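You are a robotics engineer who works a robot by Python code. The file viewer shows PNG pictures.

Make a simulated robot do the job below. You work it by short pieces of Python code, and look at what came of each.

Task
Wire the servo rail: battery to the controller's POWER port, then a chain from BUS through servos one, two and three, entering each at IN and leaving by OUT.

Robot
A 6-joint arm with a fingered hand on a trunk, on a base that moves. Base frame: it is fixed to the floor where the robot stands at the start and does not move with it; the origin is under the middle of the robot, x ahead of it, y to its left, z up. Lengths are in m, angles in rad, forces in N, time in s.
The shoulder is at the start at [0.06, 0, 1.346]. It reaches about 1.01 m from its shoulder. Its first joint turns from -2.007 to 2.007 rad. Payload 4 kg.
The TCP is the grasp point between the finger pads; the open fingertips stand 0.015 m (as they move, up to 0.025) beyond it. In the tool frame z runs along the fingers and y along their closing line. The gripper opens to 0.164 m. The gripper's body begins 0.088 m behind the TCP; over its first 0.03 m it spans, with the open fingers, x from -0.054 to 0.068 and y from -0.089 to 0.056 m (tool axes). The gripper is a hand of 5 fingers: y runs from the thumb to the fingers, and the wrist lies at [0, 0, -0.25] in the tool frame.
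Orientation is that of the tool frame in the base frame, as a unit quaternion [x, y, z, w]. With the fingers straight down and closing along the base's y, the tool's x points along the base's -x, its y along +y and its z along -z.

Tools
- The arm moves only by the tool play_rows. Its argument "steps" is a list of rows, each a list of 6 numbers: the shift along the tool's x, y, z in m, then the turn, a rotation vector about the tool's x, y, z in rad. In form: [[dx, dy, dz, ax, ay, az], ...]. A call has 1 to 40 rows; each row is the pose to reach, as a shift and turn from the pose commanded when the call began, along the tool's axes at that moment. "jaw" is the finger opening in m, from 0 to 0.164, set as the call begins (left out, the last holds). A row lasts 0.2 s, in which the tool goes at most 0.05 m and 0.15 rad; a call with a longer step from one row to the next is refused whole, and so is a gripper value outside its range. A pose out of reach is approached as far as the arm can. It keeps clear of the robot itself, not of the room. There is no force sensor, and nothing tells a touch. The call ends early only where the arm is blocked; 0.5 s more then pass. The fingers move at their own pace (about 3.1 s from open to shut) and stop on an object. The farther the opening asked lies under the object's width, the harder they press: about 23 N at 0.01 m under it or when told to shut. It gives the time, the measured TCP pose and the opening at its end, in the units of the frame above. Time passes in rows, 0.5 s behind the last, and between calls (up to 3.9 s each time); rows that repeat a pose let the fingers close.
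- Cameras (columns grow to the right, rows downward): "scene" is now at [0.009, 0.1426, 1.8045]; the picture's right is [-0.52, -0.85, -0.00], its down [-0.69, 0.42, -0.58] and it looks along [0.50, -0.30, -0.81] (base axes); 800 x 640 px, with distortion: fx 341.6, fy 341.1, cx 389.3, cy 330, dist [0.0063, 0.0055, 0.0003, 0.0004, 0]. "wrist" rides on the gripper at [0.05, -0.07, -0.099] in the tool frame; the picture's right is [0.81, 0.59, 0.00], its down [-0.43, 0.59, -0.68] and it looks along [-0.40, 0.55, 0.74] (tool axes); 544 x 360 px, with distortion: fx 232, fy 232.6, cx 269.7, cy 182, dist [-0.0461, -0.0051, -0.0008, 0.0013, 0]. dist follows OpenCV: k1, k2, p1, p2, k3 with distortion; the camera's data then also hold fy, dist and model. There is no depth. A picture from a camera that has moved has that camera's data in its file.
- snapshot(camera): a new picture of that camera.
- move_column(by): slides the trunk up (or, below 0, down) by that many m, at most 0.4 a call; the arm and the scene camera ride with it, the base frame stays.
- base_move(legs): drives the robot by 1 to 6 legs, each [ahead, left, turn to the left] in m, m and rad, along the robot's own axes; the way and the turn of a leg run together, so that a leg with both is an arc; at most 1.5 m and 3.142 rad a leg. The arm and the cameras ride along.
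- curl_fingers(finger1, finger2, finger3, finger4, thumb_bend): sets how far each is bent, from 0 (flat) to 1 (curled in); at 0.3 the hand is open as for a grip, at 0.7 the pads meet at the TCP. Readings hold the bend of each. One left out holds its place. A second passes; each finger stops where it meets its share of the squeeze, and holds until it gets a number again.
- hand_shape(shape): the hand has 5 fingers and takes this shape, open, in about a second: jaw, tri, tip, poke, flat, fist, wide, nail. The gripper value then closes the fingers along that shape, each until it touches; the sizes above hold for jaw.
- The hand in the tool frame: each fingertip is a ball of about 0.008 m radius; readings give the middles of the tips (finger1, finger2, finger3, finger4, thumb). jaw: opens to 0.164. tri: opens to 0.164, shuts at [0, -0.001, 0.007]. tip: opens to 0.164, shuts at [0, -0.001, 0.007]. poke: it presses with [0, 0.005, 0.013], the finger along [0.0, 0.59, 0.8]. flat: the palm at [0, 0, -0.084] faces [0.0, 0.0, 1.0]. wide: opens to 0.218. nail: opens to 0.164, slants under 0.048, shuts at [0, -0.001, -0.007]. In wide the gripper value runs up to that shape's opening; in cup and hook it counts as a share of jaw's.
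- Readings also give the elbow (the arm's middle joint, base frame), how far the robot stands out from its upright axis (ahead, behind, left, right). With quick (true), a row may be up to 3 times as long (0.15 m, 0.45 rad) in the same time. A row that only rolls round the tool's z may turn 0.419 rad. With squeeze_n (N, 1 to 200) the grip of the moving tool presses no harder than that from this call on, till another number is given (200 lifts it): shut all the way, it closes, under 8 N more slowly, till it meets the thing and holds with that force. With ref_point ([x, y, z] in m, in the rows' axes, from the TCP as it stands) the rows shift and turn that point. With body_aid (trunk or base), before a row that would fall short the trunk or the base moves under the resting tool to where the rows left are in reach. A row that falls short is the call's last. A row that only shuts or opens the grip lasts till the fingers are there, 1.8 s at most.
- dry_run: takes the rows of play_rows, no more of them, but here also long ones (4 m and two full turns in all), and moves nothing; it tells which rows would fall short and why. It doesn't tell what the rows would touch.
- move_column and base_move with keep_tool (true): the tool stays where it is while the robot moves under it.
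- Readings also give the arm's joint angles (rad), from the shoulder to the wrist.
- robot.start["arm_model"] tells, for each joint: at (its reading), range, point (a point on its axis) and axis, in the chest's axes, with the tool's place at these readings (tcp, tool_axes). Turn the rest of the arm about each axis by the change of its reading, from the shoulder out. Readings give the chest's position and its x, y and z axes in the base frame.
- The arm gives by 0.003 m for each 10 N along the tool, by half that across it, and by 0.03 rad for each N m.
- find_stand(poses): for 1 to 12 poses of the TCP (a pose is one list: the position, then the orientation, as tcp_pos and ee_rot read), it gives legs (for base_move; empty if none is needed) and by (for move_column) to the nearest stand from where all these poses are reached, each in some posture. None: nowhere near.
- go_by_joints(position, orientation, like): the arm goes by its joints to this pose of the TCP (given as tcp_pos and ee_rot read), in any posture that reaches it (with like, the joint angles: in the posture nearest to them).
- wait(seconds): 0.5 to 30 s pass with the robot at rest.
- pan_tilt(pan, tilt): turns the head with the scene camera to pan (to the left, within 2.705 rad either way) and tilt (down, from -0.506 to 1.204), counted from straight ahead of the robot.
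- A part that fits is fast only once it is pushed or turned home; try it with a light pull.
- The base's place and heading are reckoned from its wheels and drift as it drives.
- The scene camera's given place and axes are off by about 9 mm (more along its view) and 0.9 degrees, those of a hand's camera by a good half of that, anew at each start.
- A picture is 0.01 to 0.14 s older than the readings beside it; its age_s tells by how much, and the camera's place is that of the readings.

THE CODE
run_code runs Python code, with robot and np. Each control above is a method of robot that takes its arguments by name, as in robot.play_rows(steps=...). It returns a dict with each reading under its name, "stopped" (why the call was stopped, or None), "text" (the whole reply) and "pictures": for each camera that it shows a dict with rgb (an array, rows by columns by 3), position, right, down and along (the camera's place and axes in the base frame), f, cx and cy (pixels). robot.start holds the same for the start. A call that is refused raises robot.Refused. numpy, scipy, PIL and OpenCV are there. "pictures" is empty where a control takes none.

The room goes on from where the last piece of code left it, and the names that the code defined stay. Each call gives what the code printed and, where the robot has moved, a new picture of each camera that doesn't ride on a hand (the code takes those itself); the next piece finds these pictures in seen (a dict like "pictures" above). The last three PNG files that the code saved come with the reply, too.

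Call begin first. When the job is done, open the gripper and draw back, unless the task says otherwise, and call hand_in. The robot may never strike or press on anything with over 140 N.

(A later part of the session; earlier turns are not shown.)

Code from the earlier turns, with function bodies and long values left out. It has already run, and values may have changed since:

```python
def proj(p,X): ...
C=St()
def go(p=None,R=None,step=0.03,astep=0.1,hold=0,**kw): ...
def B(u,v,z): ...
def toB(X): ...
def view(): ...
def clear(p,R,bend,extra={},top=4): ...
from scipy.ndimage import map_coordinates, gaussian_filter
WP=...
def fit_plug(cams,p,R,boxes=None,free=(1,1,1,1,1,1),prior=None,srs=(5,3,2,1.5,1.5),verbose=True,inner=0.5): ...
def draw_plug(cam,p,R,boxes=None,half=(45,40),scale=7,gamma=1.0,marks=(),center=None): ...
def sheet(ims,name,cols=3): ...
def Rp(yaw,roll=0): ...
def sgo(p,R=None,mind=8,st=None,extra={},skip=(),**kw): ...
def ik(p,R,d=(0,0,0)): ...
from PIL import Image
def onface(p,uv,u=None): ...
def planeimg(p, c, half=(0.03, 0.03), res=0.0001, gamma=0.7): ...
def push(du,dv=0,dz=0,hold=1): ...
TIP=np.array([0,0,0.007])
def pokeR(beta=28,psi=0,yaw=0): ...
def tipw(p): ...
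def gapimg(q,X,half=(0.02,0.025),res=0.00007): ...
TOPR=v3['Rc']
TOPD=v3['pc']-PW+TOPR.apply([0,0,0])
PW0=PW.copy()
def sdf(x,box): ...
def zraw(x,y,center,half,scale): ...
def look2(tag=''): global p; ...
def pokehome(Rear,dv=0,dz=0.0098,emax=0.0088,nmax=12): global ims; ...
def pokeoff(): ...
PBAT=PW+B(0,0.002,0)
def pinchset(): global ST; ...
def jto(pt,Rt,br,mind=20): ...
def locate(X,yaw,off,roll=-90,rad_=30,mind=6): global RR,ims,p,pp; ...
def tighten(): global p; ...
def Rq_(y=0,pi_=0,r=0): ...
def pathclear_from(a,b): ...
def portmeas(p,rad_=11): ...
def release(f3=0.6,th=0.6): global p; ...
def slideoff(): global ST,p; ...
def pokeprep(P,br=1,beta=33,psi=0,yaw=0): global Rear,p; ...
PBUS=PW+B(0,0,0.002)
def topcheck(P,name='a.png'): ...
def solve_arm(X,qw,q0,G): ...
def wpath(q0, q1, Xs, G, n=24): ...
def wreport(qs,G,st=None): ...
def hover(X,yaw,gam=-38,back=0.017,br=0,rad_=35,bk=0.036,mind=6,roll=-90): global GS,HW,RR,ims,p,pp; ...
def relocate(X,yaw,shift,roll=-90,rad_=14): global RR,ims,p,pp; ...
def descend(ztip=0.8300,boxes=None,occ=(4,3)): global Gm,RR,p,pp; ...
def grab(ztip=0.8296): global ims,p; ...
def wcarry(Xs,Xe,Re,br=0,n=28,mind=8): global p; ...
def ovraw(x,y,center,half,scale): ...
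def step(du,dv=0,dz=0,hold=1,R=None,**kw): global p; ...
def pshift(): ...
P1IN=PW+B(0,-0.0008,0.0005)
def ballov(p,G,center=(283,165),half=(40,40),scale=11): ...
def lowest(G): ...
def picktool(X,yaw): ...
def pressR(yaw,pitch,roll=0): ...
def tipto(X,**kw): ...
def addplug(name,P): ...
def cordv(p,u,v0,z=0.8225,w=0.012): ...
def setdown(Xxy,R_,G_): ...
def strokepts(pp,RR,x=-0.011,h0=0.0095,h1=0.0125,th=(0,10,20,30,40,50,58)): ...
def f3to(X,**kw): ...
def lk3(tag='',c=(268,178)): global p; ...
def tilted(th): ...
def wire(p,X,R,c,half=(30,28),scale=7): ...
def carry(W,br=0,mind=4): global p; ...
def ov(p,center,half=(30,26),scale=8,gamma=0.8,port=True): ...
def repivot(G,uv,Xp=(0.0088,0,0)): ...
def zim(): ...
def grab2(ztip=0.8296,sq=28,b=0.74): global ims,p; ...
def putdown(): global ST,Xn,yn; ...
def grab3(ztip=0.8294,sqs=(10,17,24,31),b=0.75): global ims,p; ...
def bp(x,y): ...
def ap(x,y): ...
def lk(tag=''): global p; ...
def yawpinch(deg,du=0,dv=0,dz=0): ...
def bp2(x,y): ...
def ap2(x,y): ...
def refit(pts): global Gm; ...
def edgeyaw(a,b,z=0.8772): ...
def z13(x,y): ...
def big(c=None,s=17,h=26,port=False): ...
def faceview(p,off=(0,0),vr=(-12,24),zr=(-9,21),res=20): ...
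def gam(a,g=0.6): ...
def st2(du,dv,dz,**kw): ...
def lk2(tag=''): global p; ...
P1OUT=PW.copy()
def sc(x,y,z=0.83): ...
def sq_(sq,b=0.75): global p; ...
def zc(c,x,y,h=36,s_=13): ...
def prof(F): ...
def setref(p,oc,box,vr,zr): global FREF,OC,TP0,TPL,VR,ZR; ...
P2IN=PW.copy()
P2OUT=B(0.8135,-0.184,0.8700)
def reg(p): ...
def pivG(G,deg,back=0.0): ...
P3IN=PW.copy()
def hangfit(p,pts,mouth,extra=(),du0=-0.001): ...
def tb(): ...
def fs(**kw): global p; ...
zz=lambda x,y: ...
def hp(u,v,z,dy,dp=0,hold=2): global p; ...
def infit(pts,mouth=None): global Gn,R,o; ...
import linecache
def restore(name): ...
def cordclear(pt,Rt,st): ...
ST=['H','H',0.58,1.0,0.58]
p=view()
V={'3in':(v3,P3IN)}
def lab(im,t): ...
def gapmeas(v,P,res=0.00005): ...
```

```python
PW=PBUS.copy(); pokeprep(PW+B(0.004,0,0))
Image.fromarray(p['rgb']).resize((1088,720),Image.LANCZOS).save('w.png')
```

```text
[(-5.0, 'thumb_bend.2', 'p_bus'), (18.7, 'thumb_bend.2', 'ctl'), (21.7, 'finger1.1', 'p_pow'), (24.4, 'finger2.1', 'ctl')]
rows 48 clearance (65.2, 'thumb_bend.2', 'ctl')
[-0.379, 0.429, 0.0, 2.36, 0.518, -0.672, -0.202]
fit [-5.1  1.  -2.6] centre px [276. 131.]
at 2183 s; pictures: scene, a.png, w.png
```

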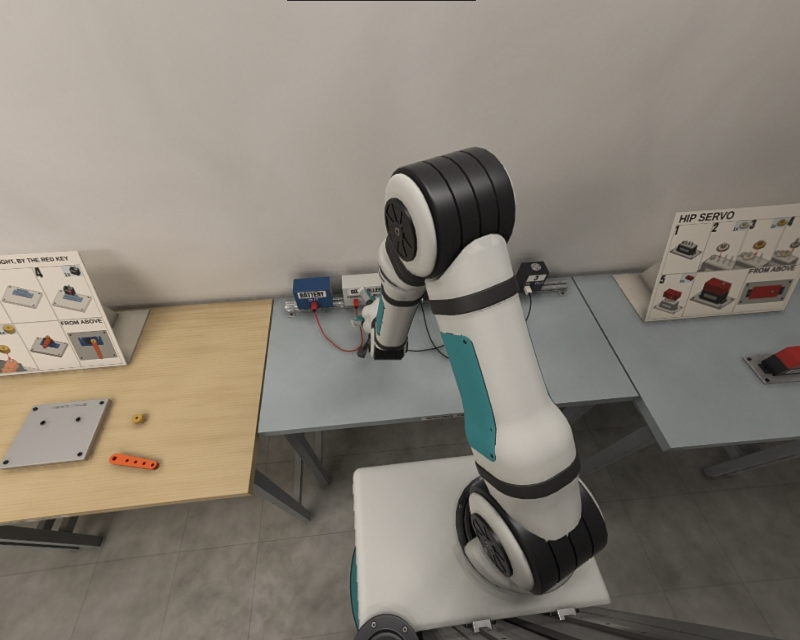

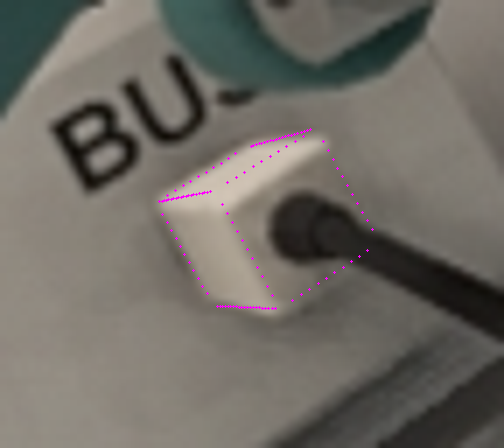

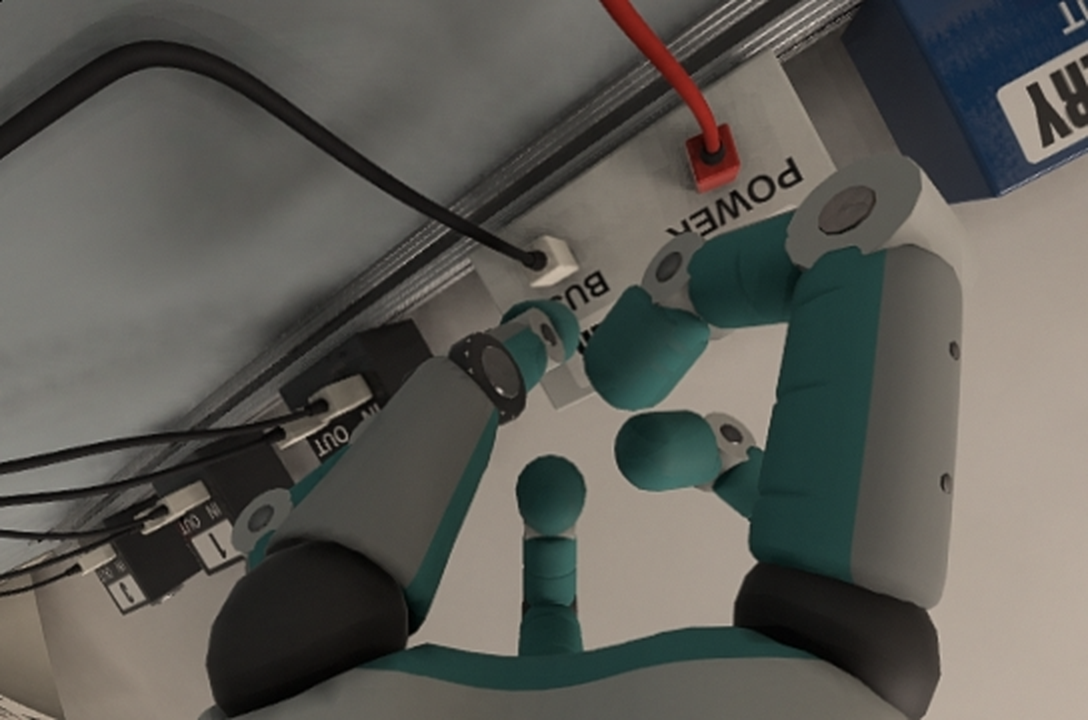

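```python
Rear=onface(p,zraw(300,229,(276,131),(36,32),7),toB(PW)[0]-0.0245); print((toB(Rear-PW)*1e3).round(1))
pokehome(Rear,dv=0.0003,dz=0.0080,emax=0.0078,nmax=8)
```

```text
[-24.5   1.3  -3.7]
at err [-1.5 -0.3 -1. ] tip [-36.2   1.3   4.7]
(4, 0, 0) err [-2.   0.7 -1. ] tip [-32.6   1.8   5.7]
(2.0, 0, 0) err [-4.1 -0.3 -1.3] tip [-33.6   0.6   3.3]
(2.0, 0, 0) err [-5.5 -1.3  0. ] tip [-32.9   0.8   4.2]
(2.0, 0, 0) err [-7.4 -1.4  0. ] tip [-32.8   0.6   4.2]
(1.6, 0, 0) err [-9.2 -1.2 -0.4] tip [-33.4   1.1   3.5]
at 2187 s; pictures: scene, a.png
```

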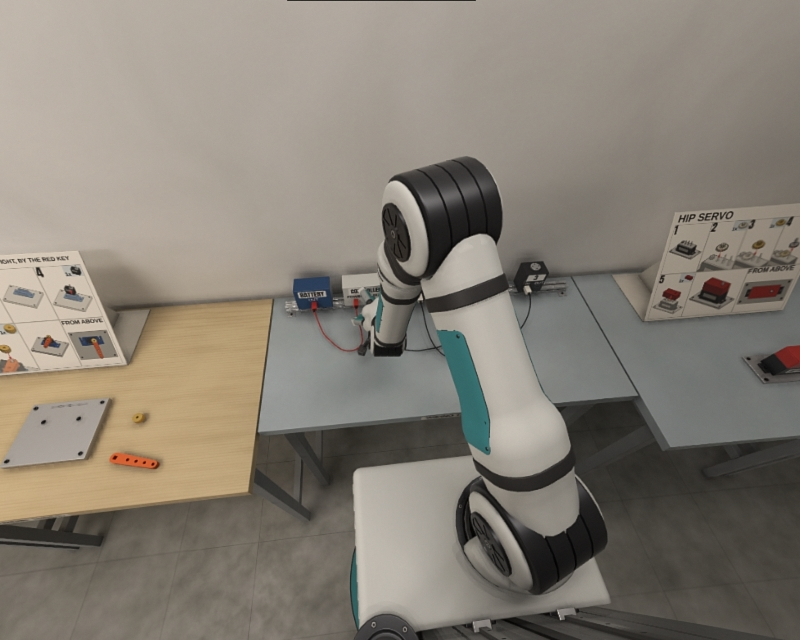

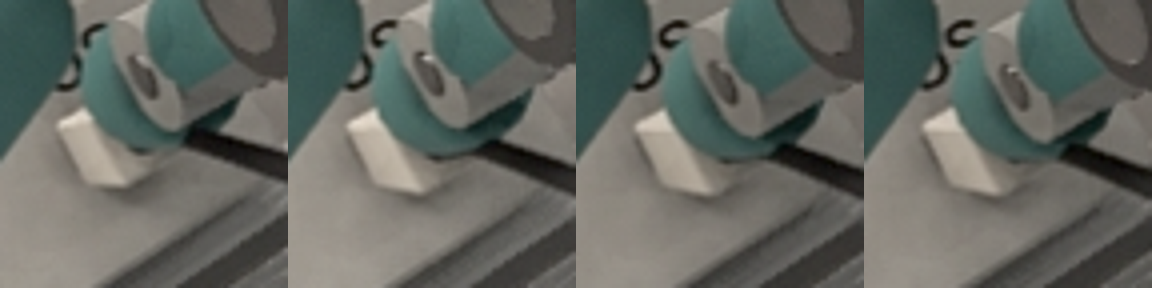

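```python
pokeoff()
PW=P1OUT.copy(); pokeprep(PW+B(0.004,0,0))
Image.fromarray(p['rgb']).resize((1088,720),Image.LANCZOS).save('w.png')
```

```text
[(-3.9, 'thumb_bend.2', 'p_1out'), (-1.0, 'thumb_bend.2', 'b_1out'), (19.5, 'thumb_bend.2', 'p_1in'), (21.5, 'thumb_bend.2', 's1')]
rows 27 clearance (52.5, 'thumb_bend.2', 's2')
[0.51, 0.466, 0.0, 2.309, -0.695, -0.695, 0.276]
fit [-4.9 -1.3  0.2] centre px [276. 132.]
at 2198 s; pictures: scene, a.png, w.png
```

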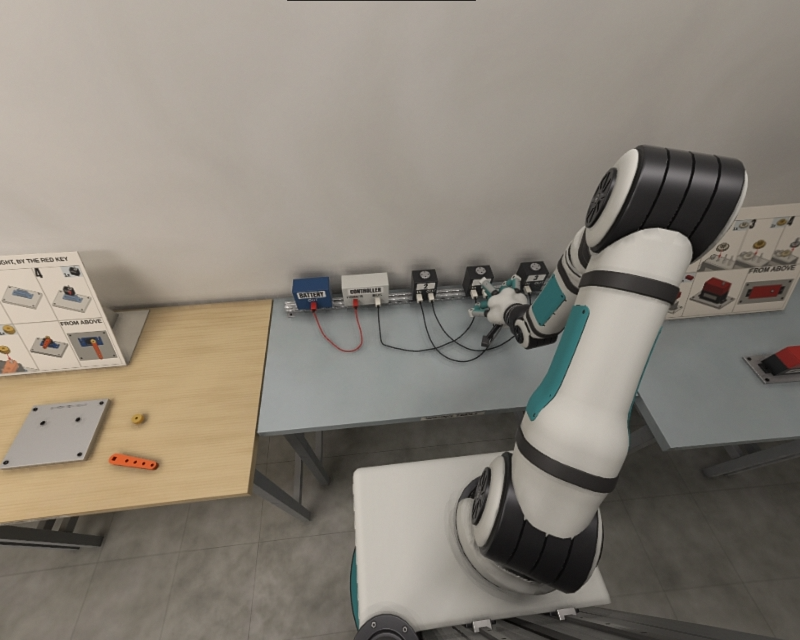

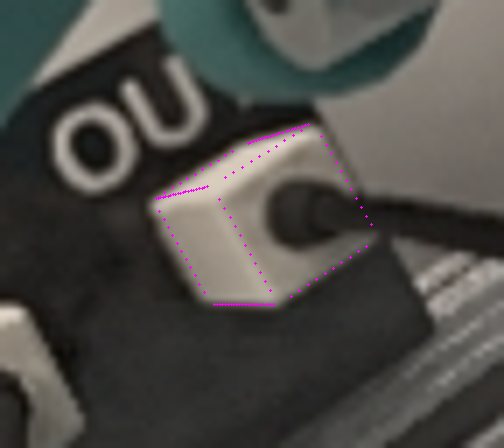

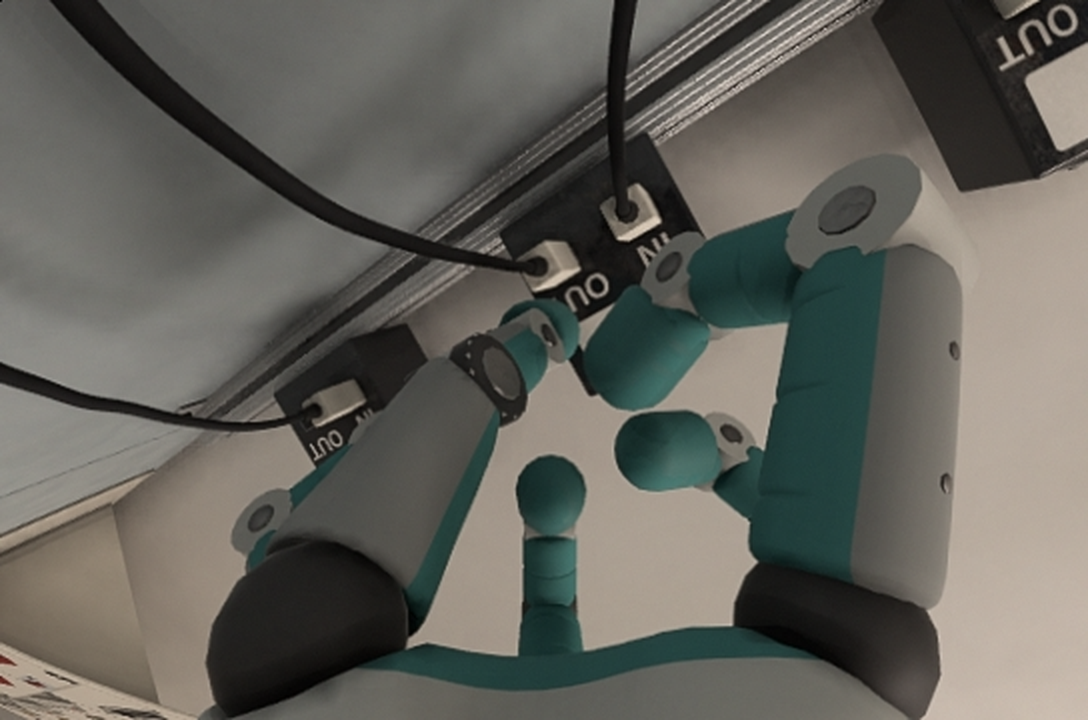

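```python
Rear=onface(p,zraw(297,214,(276,132),(36,32),7),toB(PW)[0]-0.0245); print((toB(Rear-PW)*1e3).round(1))
b1=toB(P1IN); exc={'c1in':([b1[0]-0.07,b1[1]-0.003,0.855],[b1[0]-0.033,b1[1]+0.012,0.873]),'c1in2':([b1[0]-0.11,b1[1],0.83],[b1[0]-0.07,b1[1]+0.03,0.862])}
cl=clear(Rear+B(-0.007,0,0.008)-C.R.apply(TIP),C.R,ST,extra=exc,top=8); print(cl)
if min(c[0] for c in cl if c[2] in ('c1in','c1in2','p_1in','b_1in'))>2:
    pokehome(Rear,dv=0.0005,dz=0.0080,emax=0.0078,nmax=8)
```

```text
[-24.5  -1.3  -0. ]
[(-3.0, 'thumb_bend.2', 'b_1out'), (-0.9, 'thumb_bend.2', 'p_1out'), (0.9, 'finger1.1', 'c1in'), (12.2, 'finger1.1', 'c1in2'), (21.6, 'thumb_bend.2', 'p_1in'), (24.0, 'thumb_bend.2', 'b_1in'), (24.1, 'thumb_bend.2', 'c1in'), (26.0, 'thumb_bend.2', 's1')]
at 2198 s; pictures: none, as the robot has not moved
```

```python
for ps in (10,16,22):
    Rt=pokeR(33,ps,0); pt=Rear+B(-0.007,0,0.008)-Rt.apply(TIP)
    print(ps,np.round(ik(pt,Rt)[1],2),[c for c in clear(pt,Rt,ST,extra=exc,top=8) if 'thumb' not in c[1]][:4])
tip0=C.p+C.R.apply(TIP); Rt=pokeR(33,16,0)
sgo(tip0-Rt.apply(TIP),Rt,hold=2,mind=6,extra=exc); p=view()
X_,R_=fit_plug([p],PW+B(-0.001,0,0),Rp(0,0),boxes=WP[:1],free=(0,1,1,0,0,0),verbose=False,srs=(5,3,2,1.5),prior=[.001,.003,.003,.15,.15,.15])
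print('fit',(toB(X_-PW)*1e3).round(1),'centre px',np.round(proj(p,X_+R_.apply([-0.008,0,0]))))
Image.fromarray(draw_plug(p,X_,R_,boxes=WP[:1],scale=7,gamma=0.8,half=(36,32))).save('a.png')
```

```text
10 [ 0.52  0.76  0.    2.12 -0.77 -0.8   0.43] [(8.6, 'finger1.1', 'c1in'), (19.8, 'finger1.1', 'c1in2')]
16 [ 0.55  0.77  0.    2.09 -0.88 -0.83  0.58] [(13.0, 'finger1.1', 'c1in'), (24.2, 'finger1.1', 'c1in2')]
22 [ 0.58  0.79  0.    2.07 -0.97 -0.86  0.72] [(17.3, 'finger1.1', 'c1in'), (28.5, 'finger1.1', 'c1in2')]
fit [-1.1  1.4  0.1] centre px [270. 139.]
at 2199 s; pictures: scene, a.png
```

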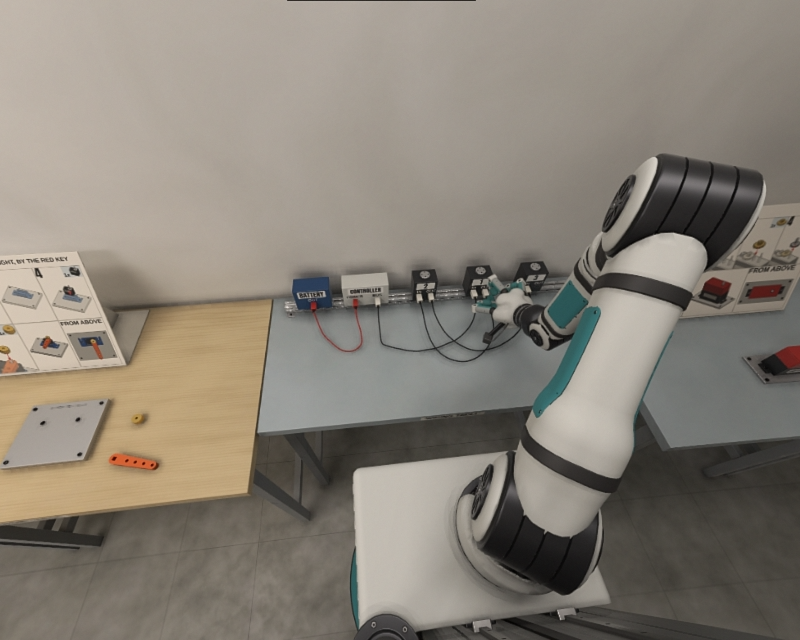

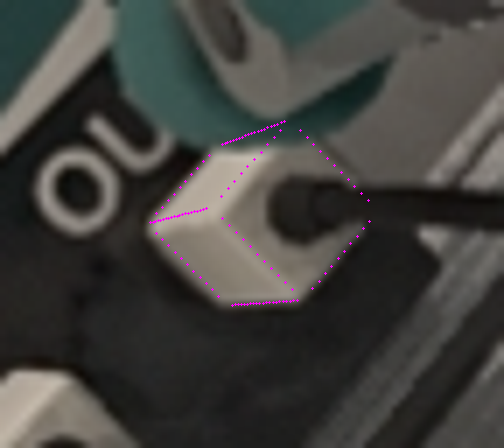

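```python
Rear=onface(p,zraw(298,210,(270,139),(36,32),7),toB(PW)[0]-0.0245); print((toB(Rear-PW)*1e3).round(1))
pokehome(Rear,dv=0.0005,dz=0.0080,emax=0.0078,nmax=8)
```

```text
[-24.5   1.2  -0.2]
at err [ 0.2  0.2 -0.8] tip [-35.3   1.1   9.4]
(4, 0, 0) err [-0.   1.8 -0.7] tip [-33.1   2.2   8.5]
(2.0, 0, 0) err [-1.9  1.7 -1.1] tip [-33.    2.2   8.1]
(2.0, 0, 0) err [-3.   1.7 -1.3] tip [-30.7   3.3   5.6]
(2.0, 0, 0) err [-5.5  2.  -2. ] tip [-30.2   2.1   6.3]
(1.6, 0, 0) err [-7.4  1.9 -0.7] tip [-30.8   2.    8.4]
(1.6, 0, 0) err [-8.7  0.7 -0.4] tip [-30.7   1.5   7.4]
at 2204 s; pictures: scene, a.png
```

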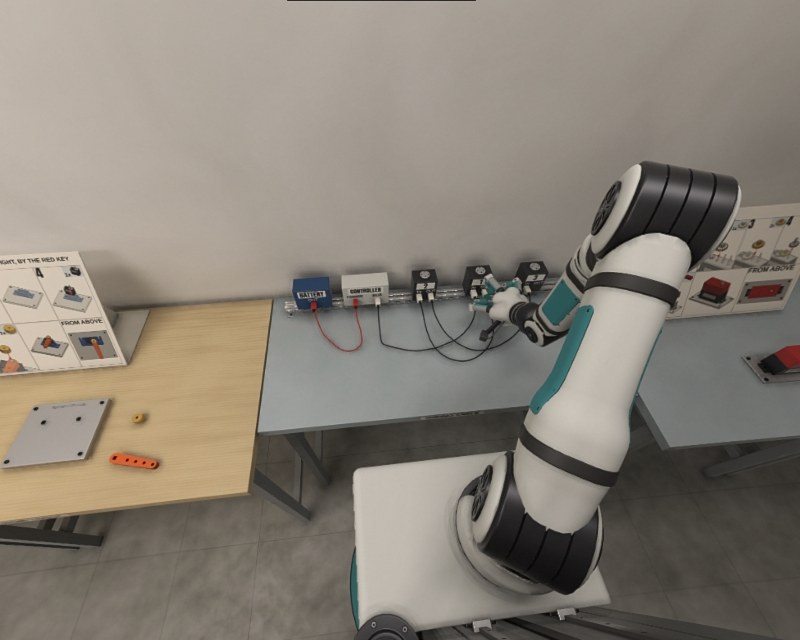

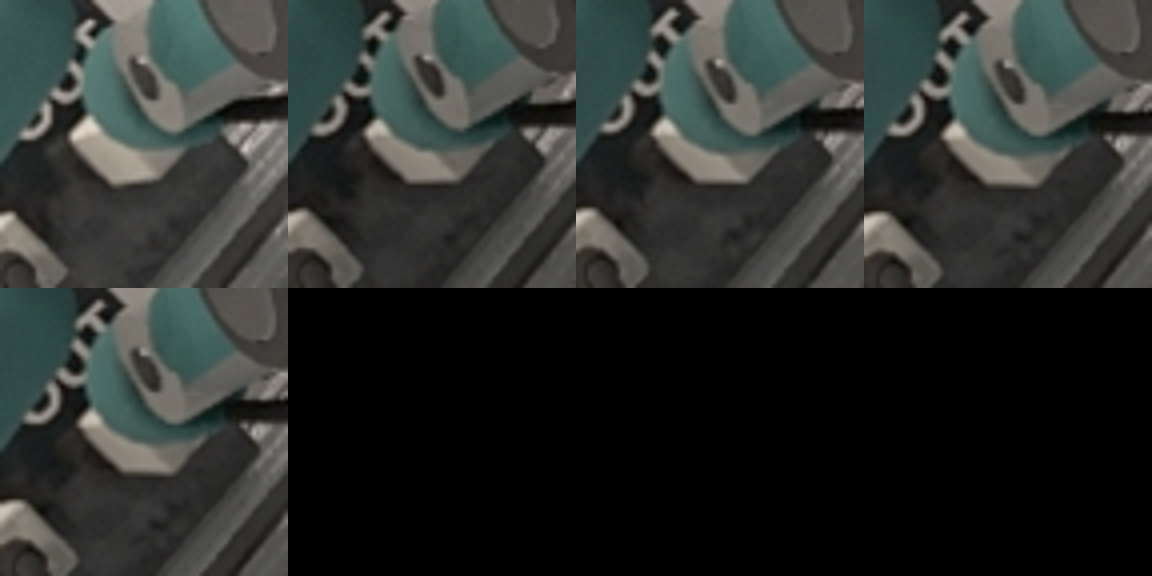

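```python
pokeoff()
jto(P3IN+TOPD+B(-0.004,0,0),TOPR,0)
V2={}
for nm,P in (('3in',P3IN),('1out',P1OUT),('1in',P1IN),('2out',P2OUT),('2in',P2IN),('bus',PBUS),('pow',PW0),('bat',PBAT)):
    sgo(P+TOPD,TOPR,hold=2); V2[nm]=(view(),P); print(nm,(toB(V2[nm][0]['position']-P)*1e3).round(1))
sheet([lab(gapimg(v,P,res=0.0001),nm) for nm,(v,P) in V2.items()],'a.png',4)
sheet([gapimg(v,P,res=0.00005)[60:330,200:600] for nm,(v,P) in V2.items()],'b.png',4)
```

```text
rows 34 clearance (21.8, 'finger1.0', 'wall')
[0.661, 0.764, 0.0, 1.489, 0.731, 0.424, 0.086]
3in [ -9.6  -0.8 188.8]
1out [ -9.1  -0.8 192.7]
1in [ -9.1   0.5 191. ]
2out [-11.8   1.2 190.6]
2in [-11.3  -0.3 191.1]
bus [ -9.3  -0.  190.1]
pow [ -9.5  -0.2 191.2]
bat [ -9.7  -1.1 192.1]
at 2225 s; pictures: scene, a.png, b.png
```

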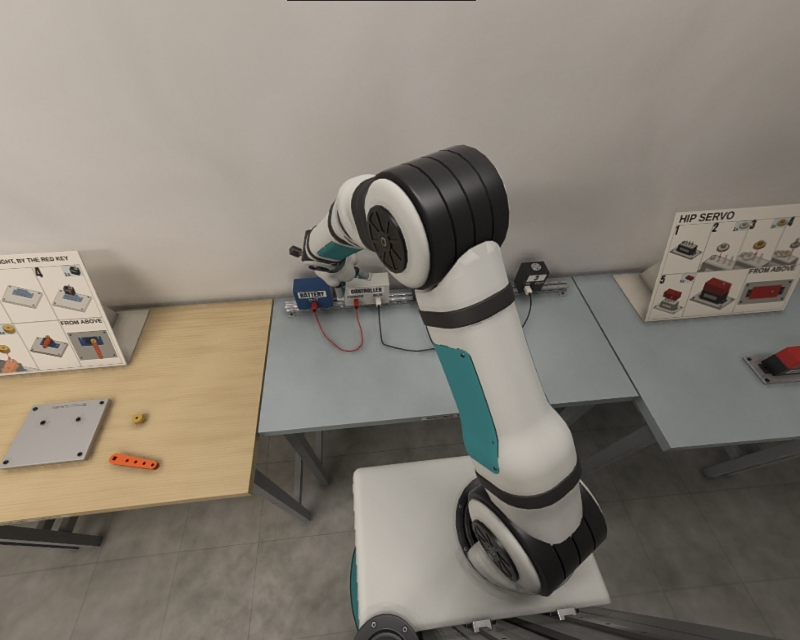

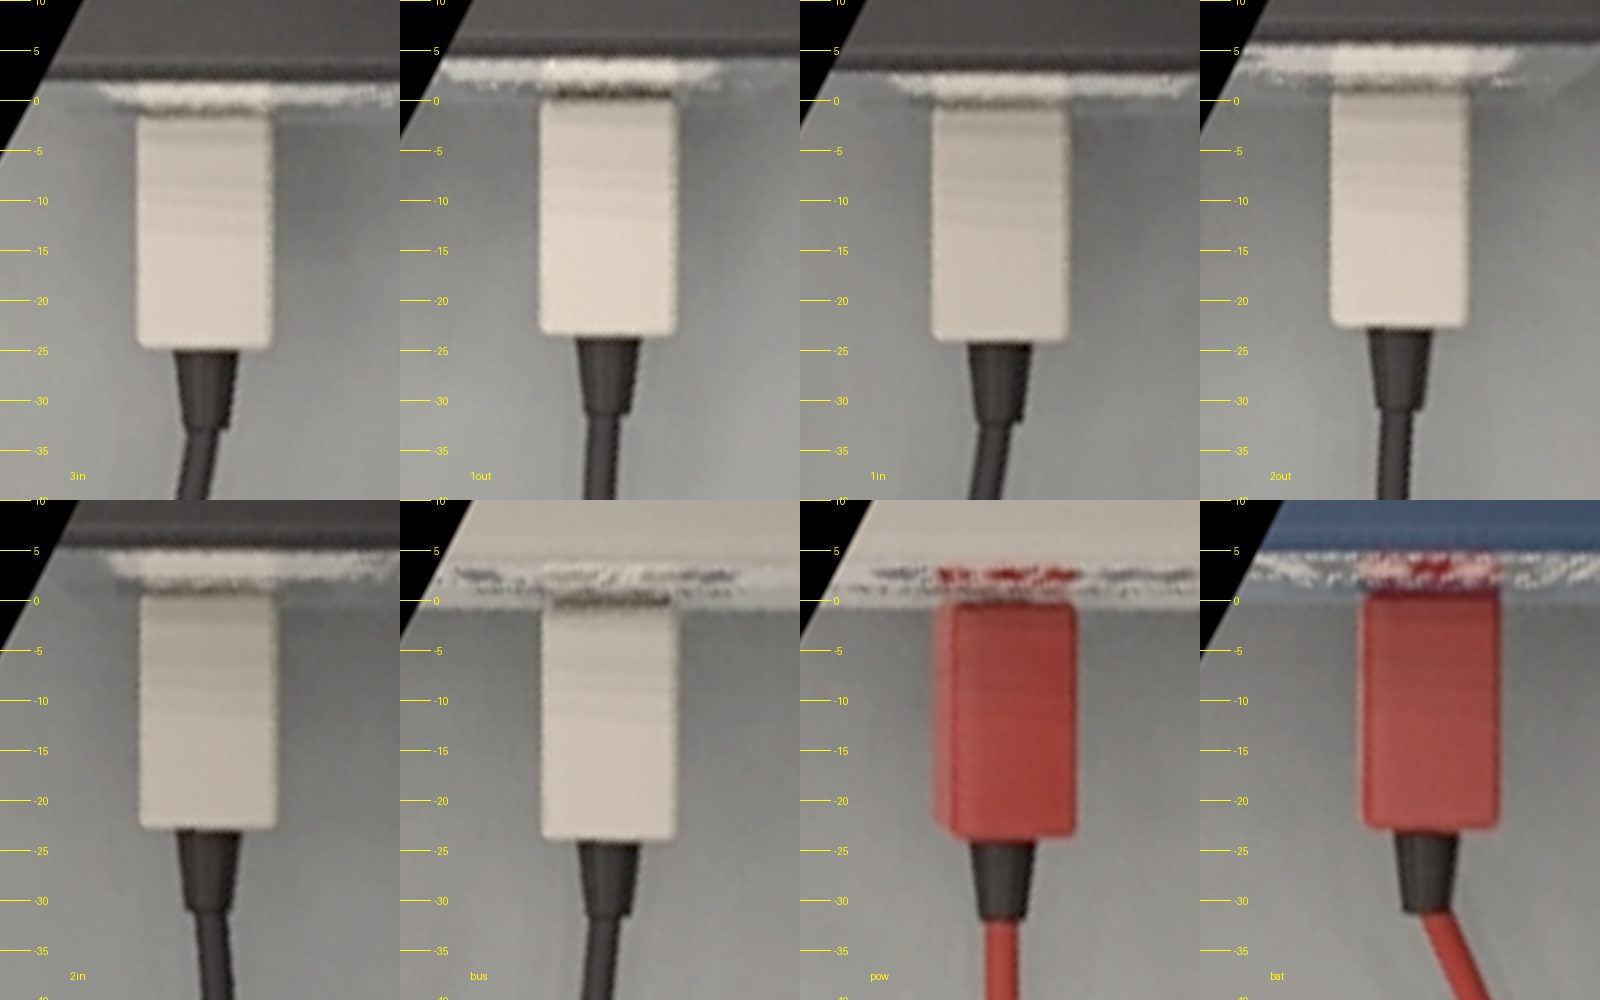

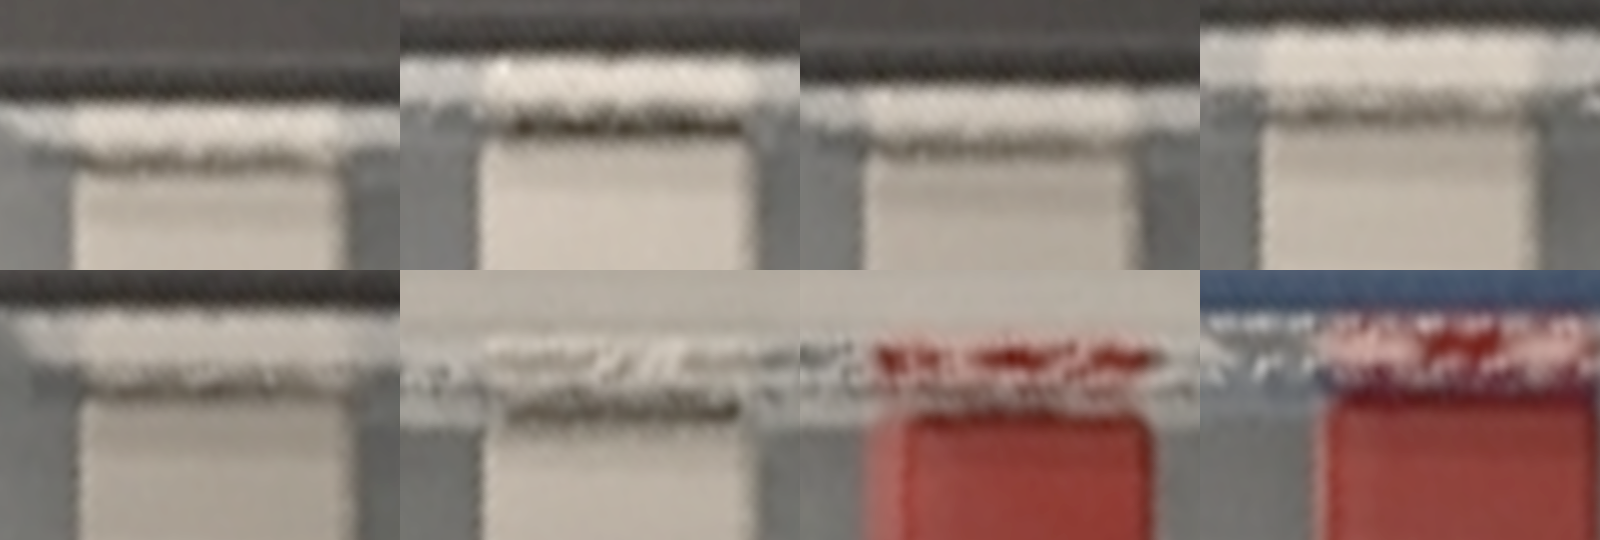

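```python
sgo(C.p+B(-0.04,0,0.02)); sgo(C.p+B(-0.04,0,0.03))
PW=PBUS.copy(); pokeprep(PW+B(0.004,0,-0.002),psi=8)
Image.fromarray(zz(p,center=(275,135),half=(30,26),scale=14,gamma=0.8)).rotate(180).save('b.png')
```

```text
[(-7.0, 'thumb_bend.2', 'p_bus'), (18.7, 'thumb_bend.2', 'ctl'), (23.2, 'finger3.1', 'ctl'), (23.6, 'finger1.1', 'p_pow')]
rows 44 clearance (65.1, 'thumb_bend.2', 'ctl')
[-0.333, 0.429, 0.0, 2.389, 0.323, -0.693, 0.045]
fit [-5.   0.4  0.4] centre px [272. 136.]
at 2238 s; pictures: scene, a.png, b.png
```

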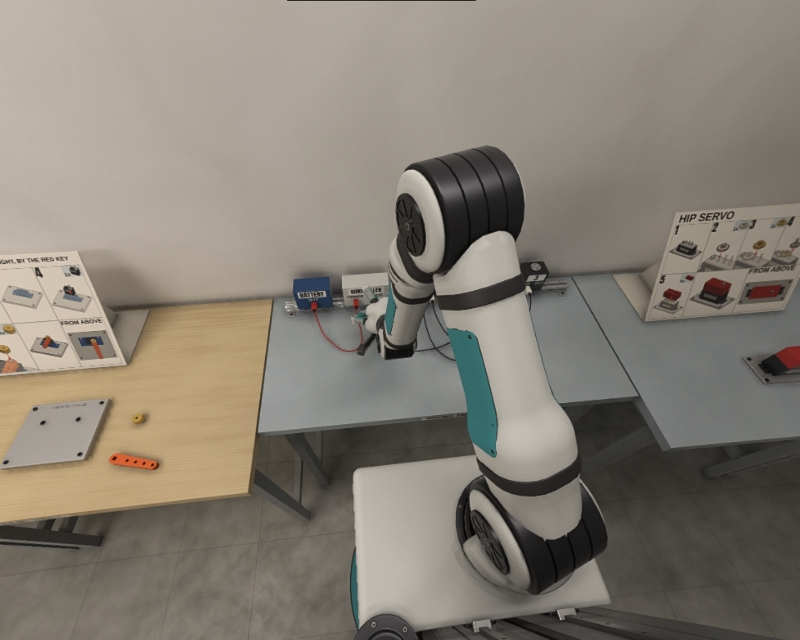

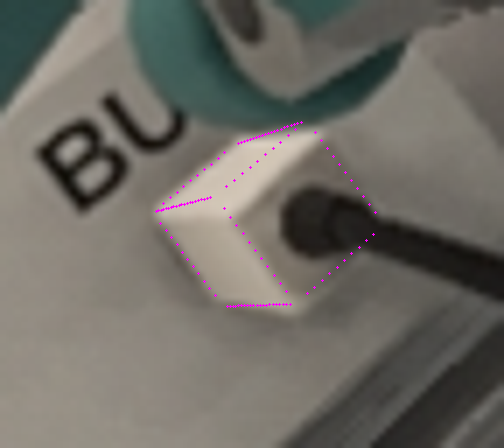

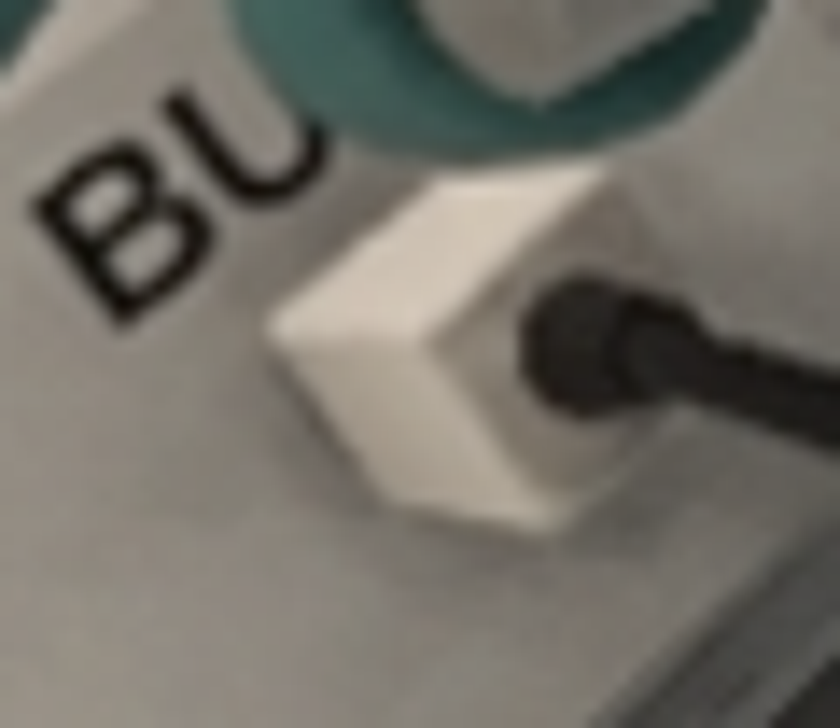

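```python
Rear=onface(p,zraw(312,222,(272,136),(36,32),7),toB(PW)[0]-0.0245); print((toB(Rear-PW)*1e3).round(1))
ims=[]; e=(p['pt']+p['pm'])/2-C.p; e=e*0.7
go(Rear+B(-0.0115,0.0003,0.0078)-C.R.apply(TIP)-e,step=0.008,hold=1); look2('at')
push(4); push(2); push(1.5,0,1.2); push(1.2,0,1.2); push(1.2,0,1.0); push(1.2,0,0.3)
sheet(ims,'a.png',4)
```

```text
[-24.5   0.1  -3.2]
at err [-0.1  1.7 -1.2] tip [-35.7   0.6   4.8]
(4, 0, 0) err [-1.4  1.2 -1.1] tip [-33.6   0.2   4.4]
(2, 0, 0) err [-2.8  1.1 -1.7] tip [-33.2   0.3   3.7]
(1.5, 0, 1.2) err [-4.4  1.1 -1.9] tip [-32.2   1.3   3.5]
(1.2, 0, 1.2) err [-4.8  0.7 -2.2] tip [-32.9   0.4   3.1]
(1.2, 0, 1.0) err [-4.7  0.6 -2.6] tip [-32.    0.8   4.2]
(1.2, 0, 0.3) err [-5.7  0.9 -2.7] tip [-31.7   1.2   4.5]
at 2243 s; pictures: scene, a.png
```

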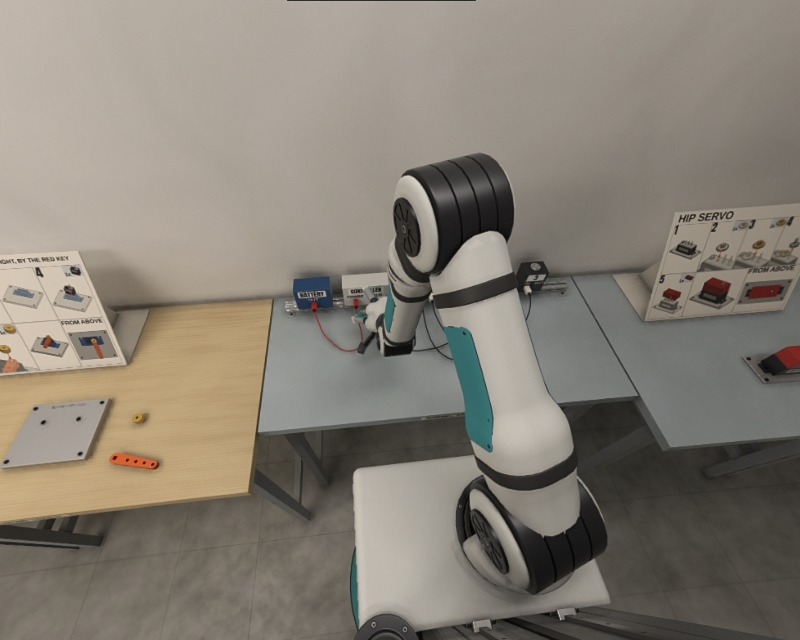

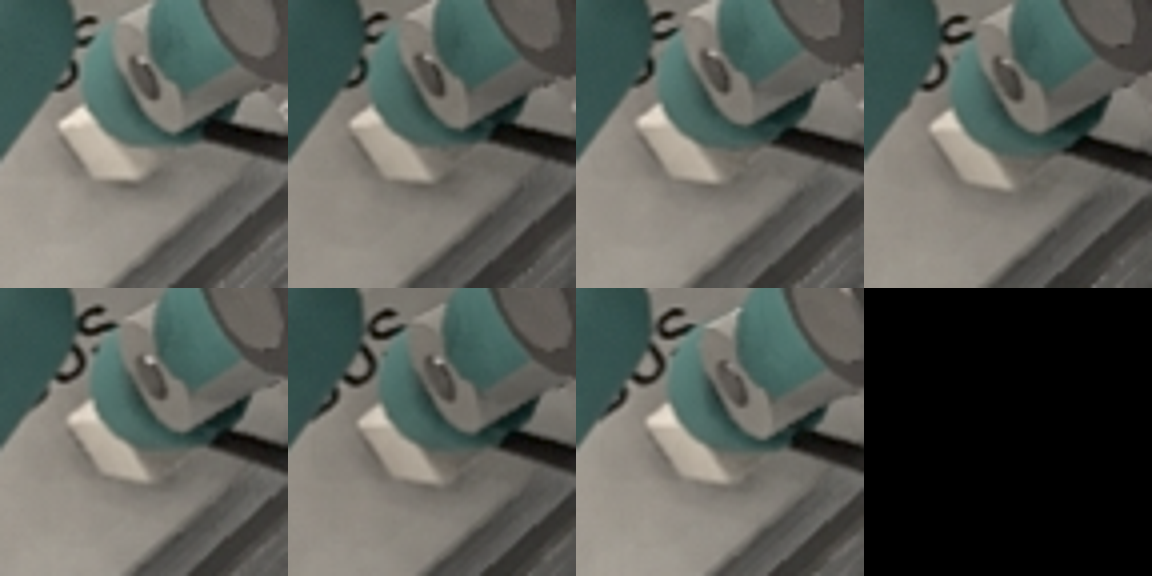

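```python
ims=[]; push(1.5,0,0.8); push(1.5,0,0.2)
go(C.p+B(-0.013,0,0.0),step=0.005); go(C.p+B(-0.012,0,0.008),step=0.01,hold=2); p=view()
X_,R_=fit_plug([p],PW+B(-0.001,0,-0.0016),Rp(0,0),boxes=WP[:1],free=(0,1,1,0,0,0),verbose=False,srs=(5,3,2,1.5),prior=[.001,.003,.003,.15,.15,.15])
Image.fromarray(draw_plug(p,X_,R_,boxes=WP[:1],scale=7,gamma=0.8,half=(36,32))).save('a.png')
sgo(C.p+B(-0.02,0,0.085))
PW=P1OUT.copy(); pokeprep(PW+B(0.004,0,0),psi=16); import shutil; shutil.copy('a.png','b.png')
```

```text
(1.5, 0, 0.8) err [-7.8  0.8 -2.1] tip [-31.7   2.    7.8]
(1.5, 0, 0.2) err [-9.5  0.  -2.3] tip [-31.6   0.5   6.9]
[(-3.9, 'thumb_bend.2', 'p_1out'), (-1.0, 'thumb_bend.2', 'b_1out'), (19.5, 'thumb_bend.2', 'p_1in'), (21.5, 'thumb_bend.2', 's1')]
rows 28 clearance (54.8, 'thumb_bend.2', 's2')
[0.59, 0.515, 0.0, 2.243, -1.007, -0.775, 0.712]
fit [-5.1  0.9 -1.3] centre px [270. 136.]
at 2255 s; pictures: scene, a.png, b.png
```

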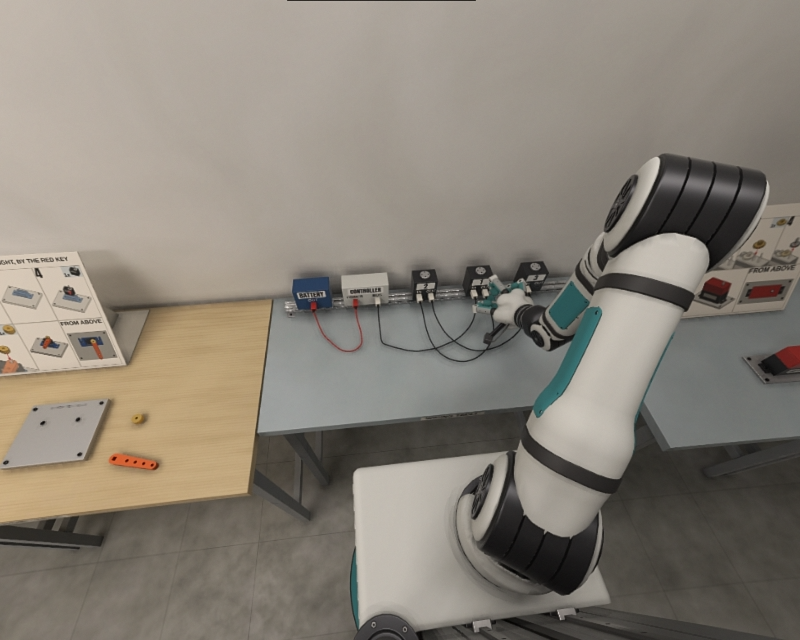

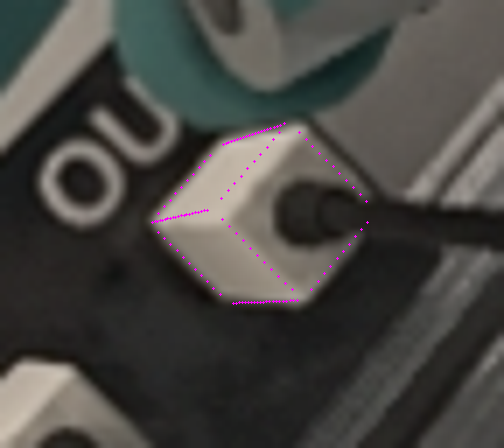

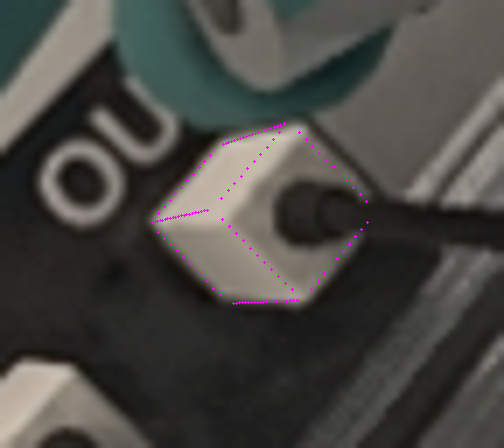

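```python
Rear=onface(p,zraw(303,213,(270,136),(36,32),7),toB(PW)[0]-0.0245); print((toB(Rear-PW)*1e3).round(1))
ims=[]; e=(p['pt']+p['pm'])/2-C.p; e=e*0.7
go(Rear+B(-0.0115,0.0,0.0080)-C.R.apply(TIP)-e,step=0.008,hold=1); look2('at')
for a_ in ((4,0,0),(2,0,0),(1.5,0,1.2),(1.2,0,1.2),(1.2,0,1.0),(1.3,0,0.5),(1.5,0,0.5),(1.5,0,0.2),(1.2,0,0)):
    push(*a_); e=toB((p['pt']+p['pm'])/2-C.p); t=toB(tipw(p)-Rear)
    if e[0]<-0.0088 or abs(t[1])>0.005 or t[2]>0.0135: break
sheet(ims[::2]+ims[-1:],'a.png',4)
```

```text
[-24.5   0.4  -2.2]
at err [-2.6 -0.1 -0.1] tip [-37.   -0.6   7.8]
(4, 0, 0) err [-2.8 -0.5  0.3] tip [-32.6  -1.    7.7]
(2, 0, 0) err [-4.5 -0.1 -0.3] tip [-33.   -0.5   5.9]
(1.5, 0, 1.2) err [-6.5 -0.4 -0.5] tip [-32.7  -0.6   6.6]
(1.2, 0, 1.2) err [-6.1 -1.  -0.2] tip [-31.3  -0.3   6.7]
(1.2, 0, 1.0) err [-6.4 -1.2 -0.5] tip [-31.5  -0.7   6.7]
(1.3, 0, 0.5) err [-8.4 -0.7 -0.6] tip [-33.    0.3   7.7]
(1.5, 0, 0.5) err [-9.7 -1.  -1.1] tip [-30.6  -1.3   9.2]
at 2261 s; pictures: scene, a.png
```

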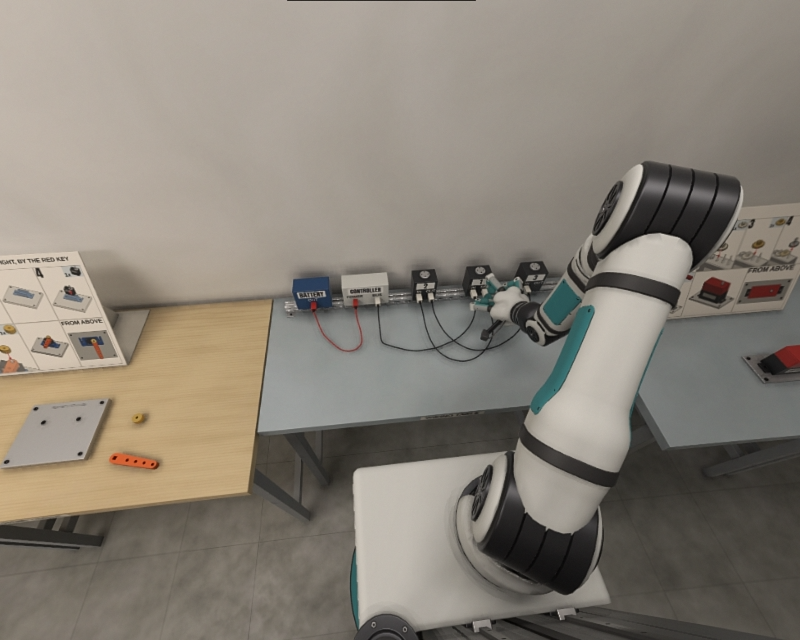

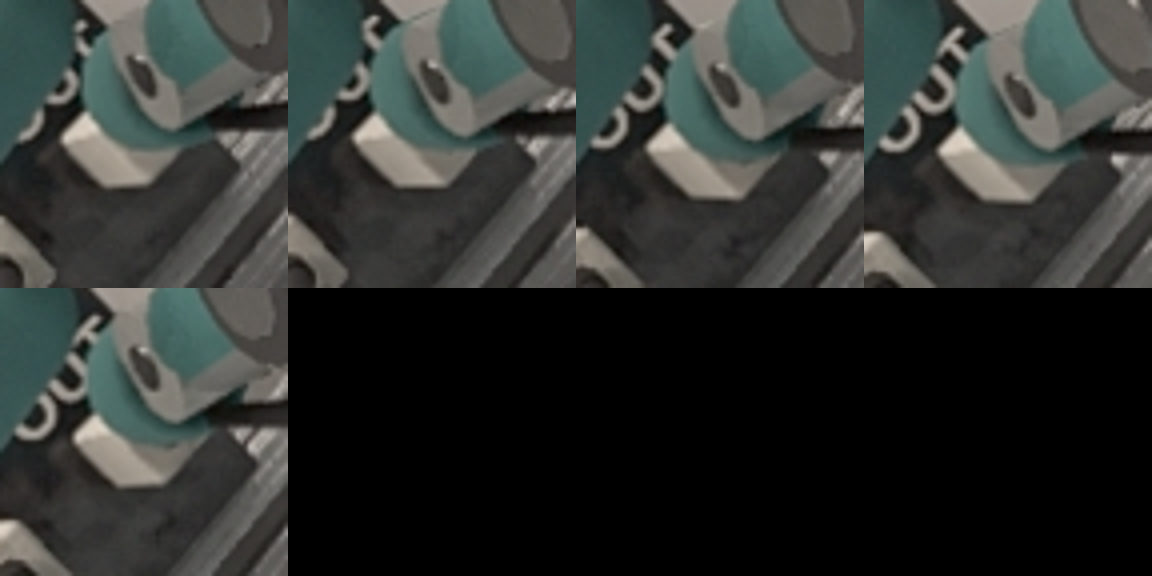

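```python
pokeoff()
jto(P3IN+TOPD+B(-0.004,0,0),TOPR,0)
V3={}
for nm,P in (('3in',P3IN),('1out',P1OUT),('1in',P1IN),('2out',P2OUT),('2in',P2IN),('bus',PBUS),('pow',PW0),('bat',PBAT)):
    sgo(P+TOPD,TOPR,hold=2); V3[nm]=(view(),P); print(nm,(toB(V3[nm][0]['position']-P)*1e3).round(1))
sheet([lab(gapimg(v,P,res=0.0001),nm) for nm,(v,P) in V3.items()],'a.png',4)
sheet([gapimg(v,P,res=0.00005)[60:330,200:600] for nm,(v,P) in V3.items()],'b.png',4)
```

```text
rows 32 clearance (21.8, 'finger1.0', 'wall')
[0.665, 0.759, 0.0, 1.496, 0.735, 0.426, 0.08]
3in [ -8.   -1.3 189.7]
1out [ -8.6   0.2 191.6]
1in [ -6.3  -0.7 189.6]
2out [ -8.3   0.8 191. ]
2in [ -8.3  -1.5 189.7]
bus [ -7.8   0.4 188.5]
pow [ -7.6  -0.9 190.7]
bat [ -6.1  -1.9 190.7]
at 2283 s; pictures: scene, a.png, b.png
```

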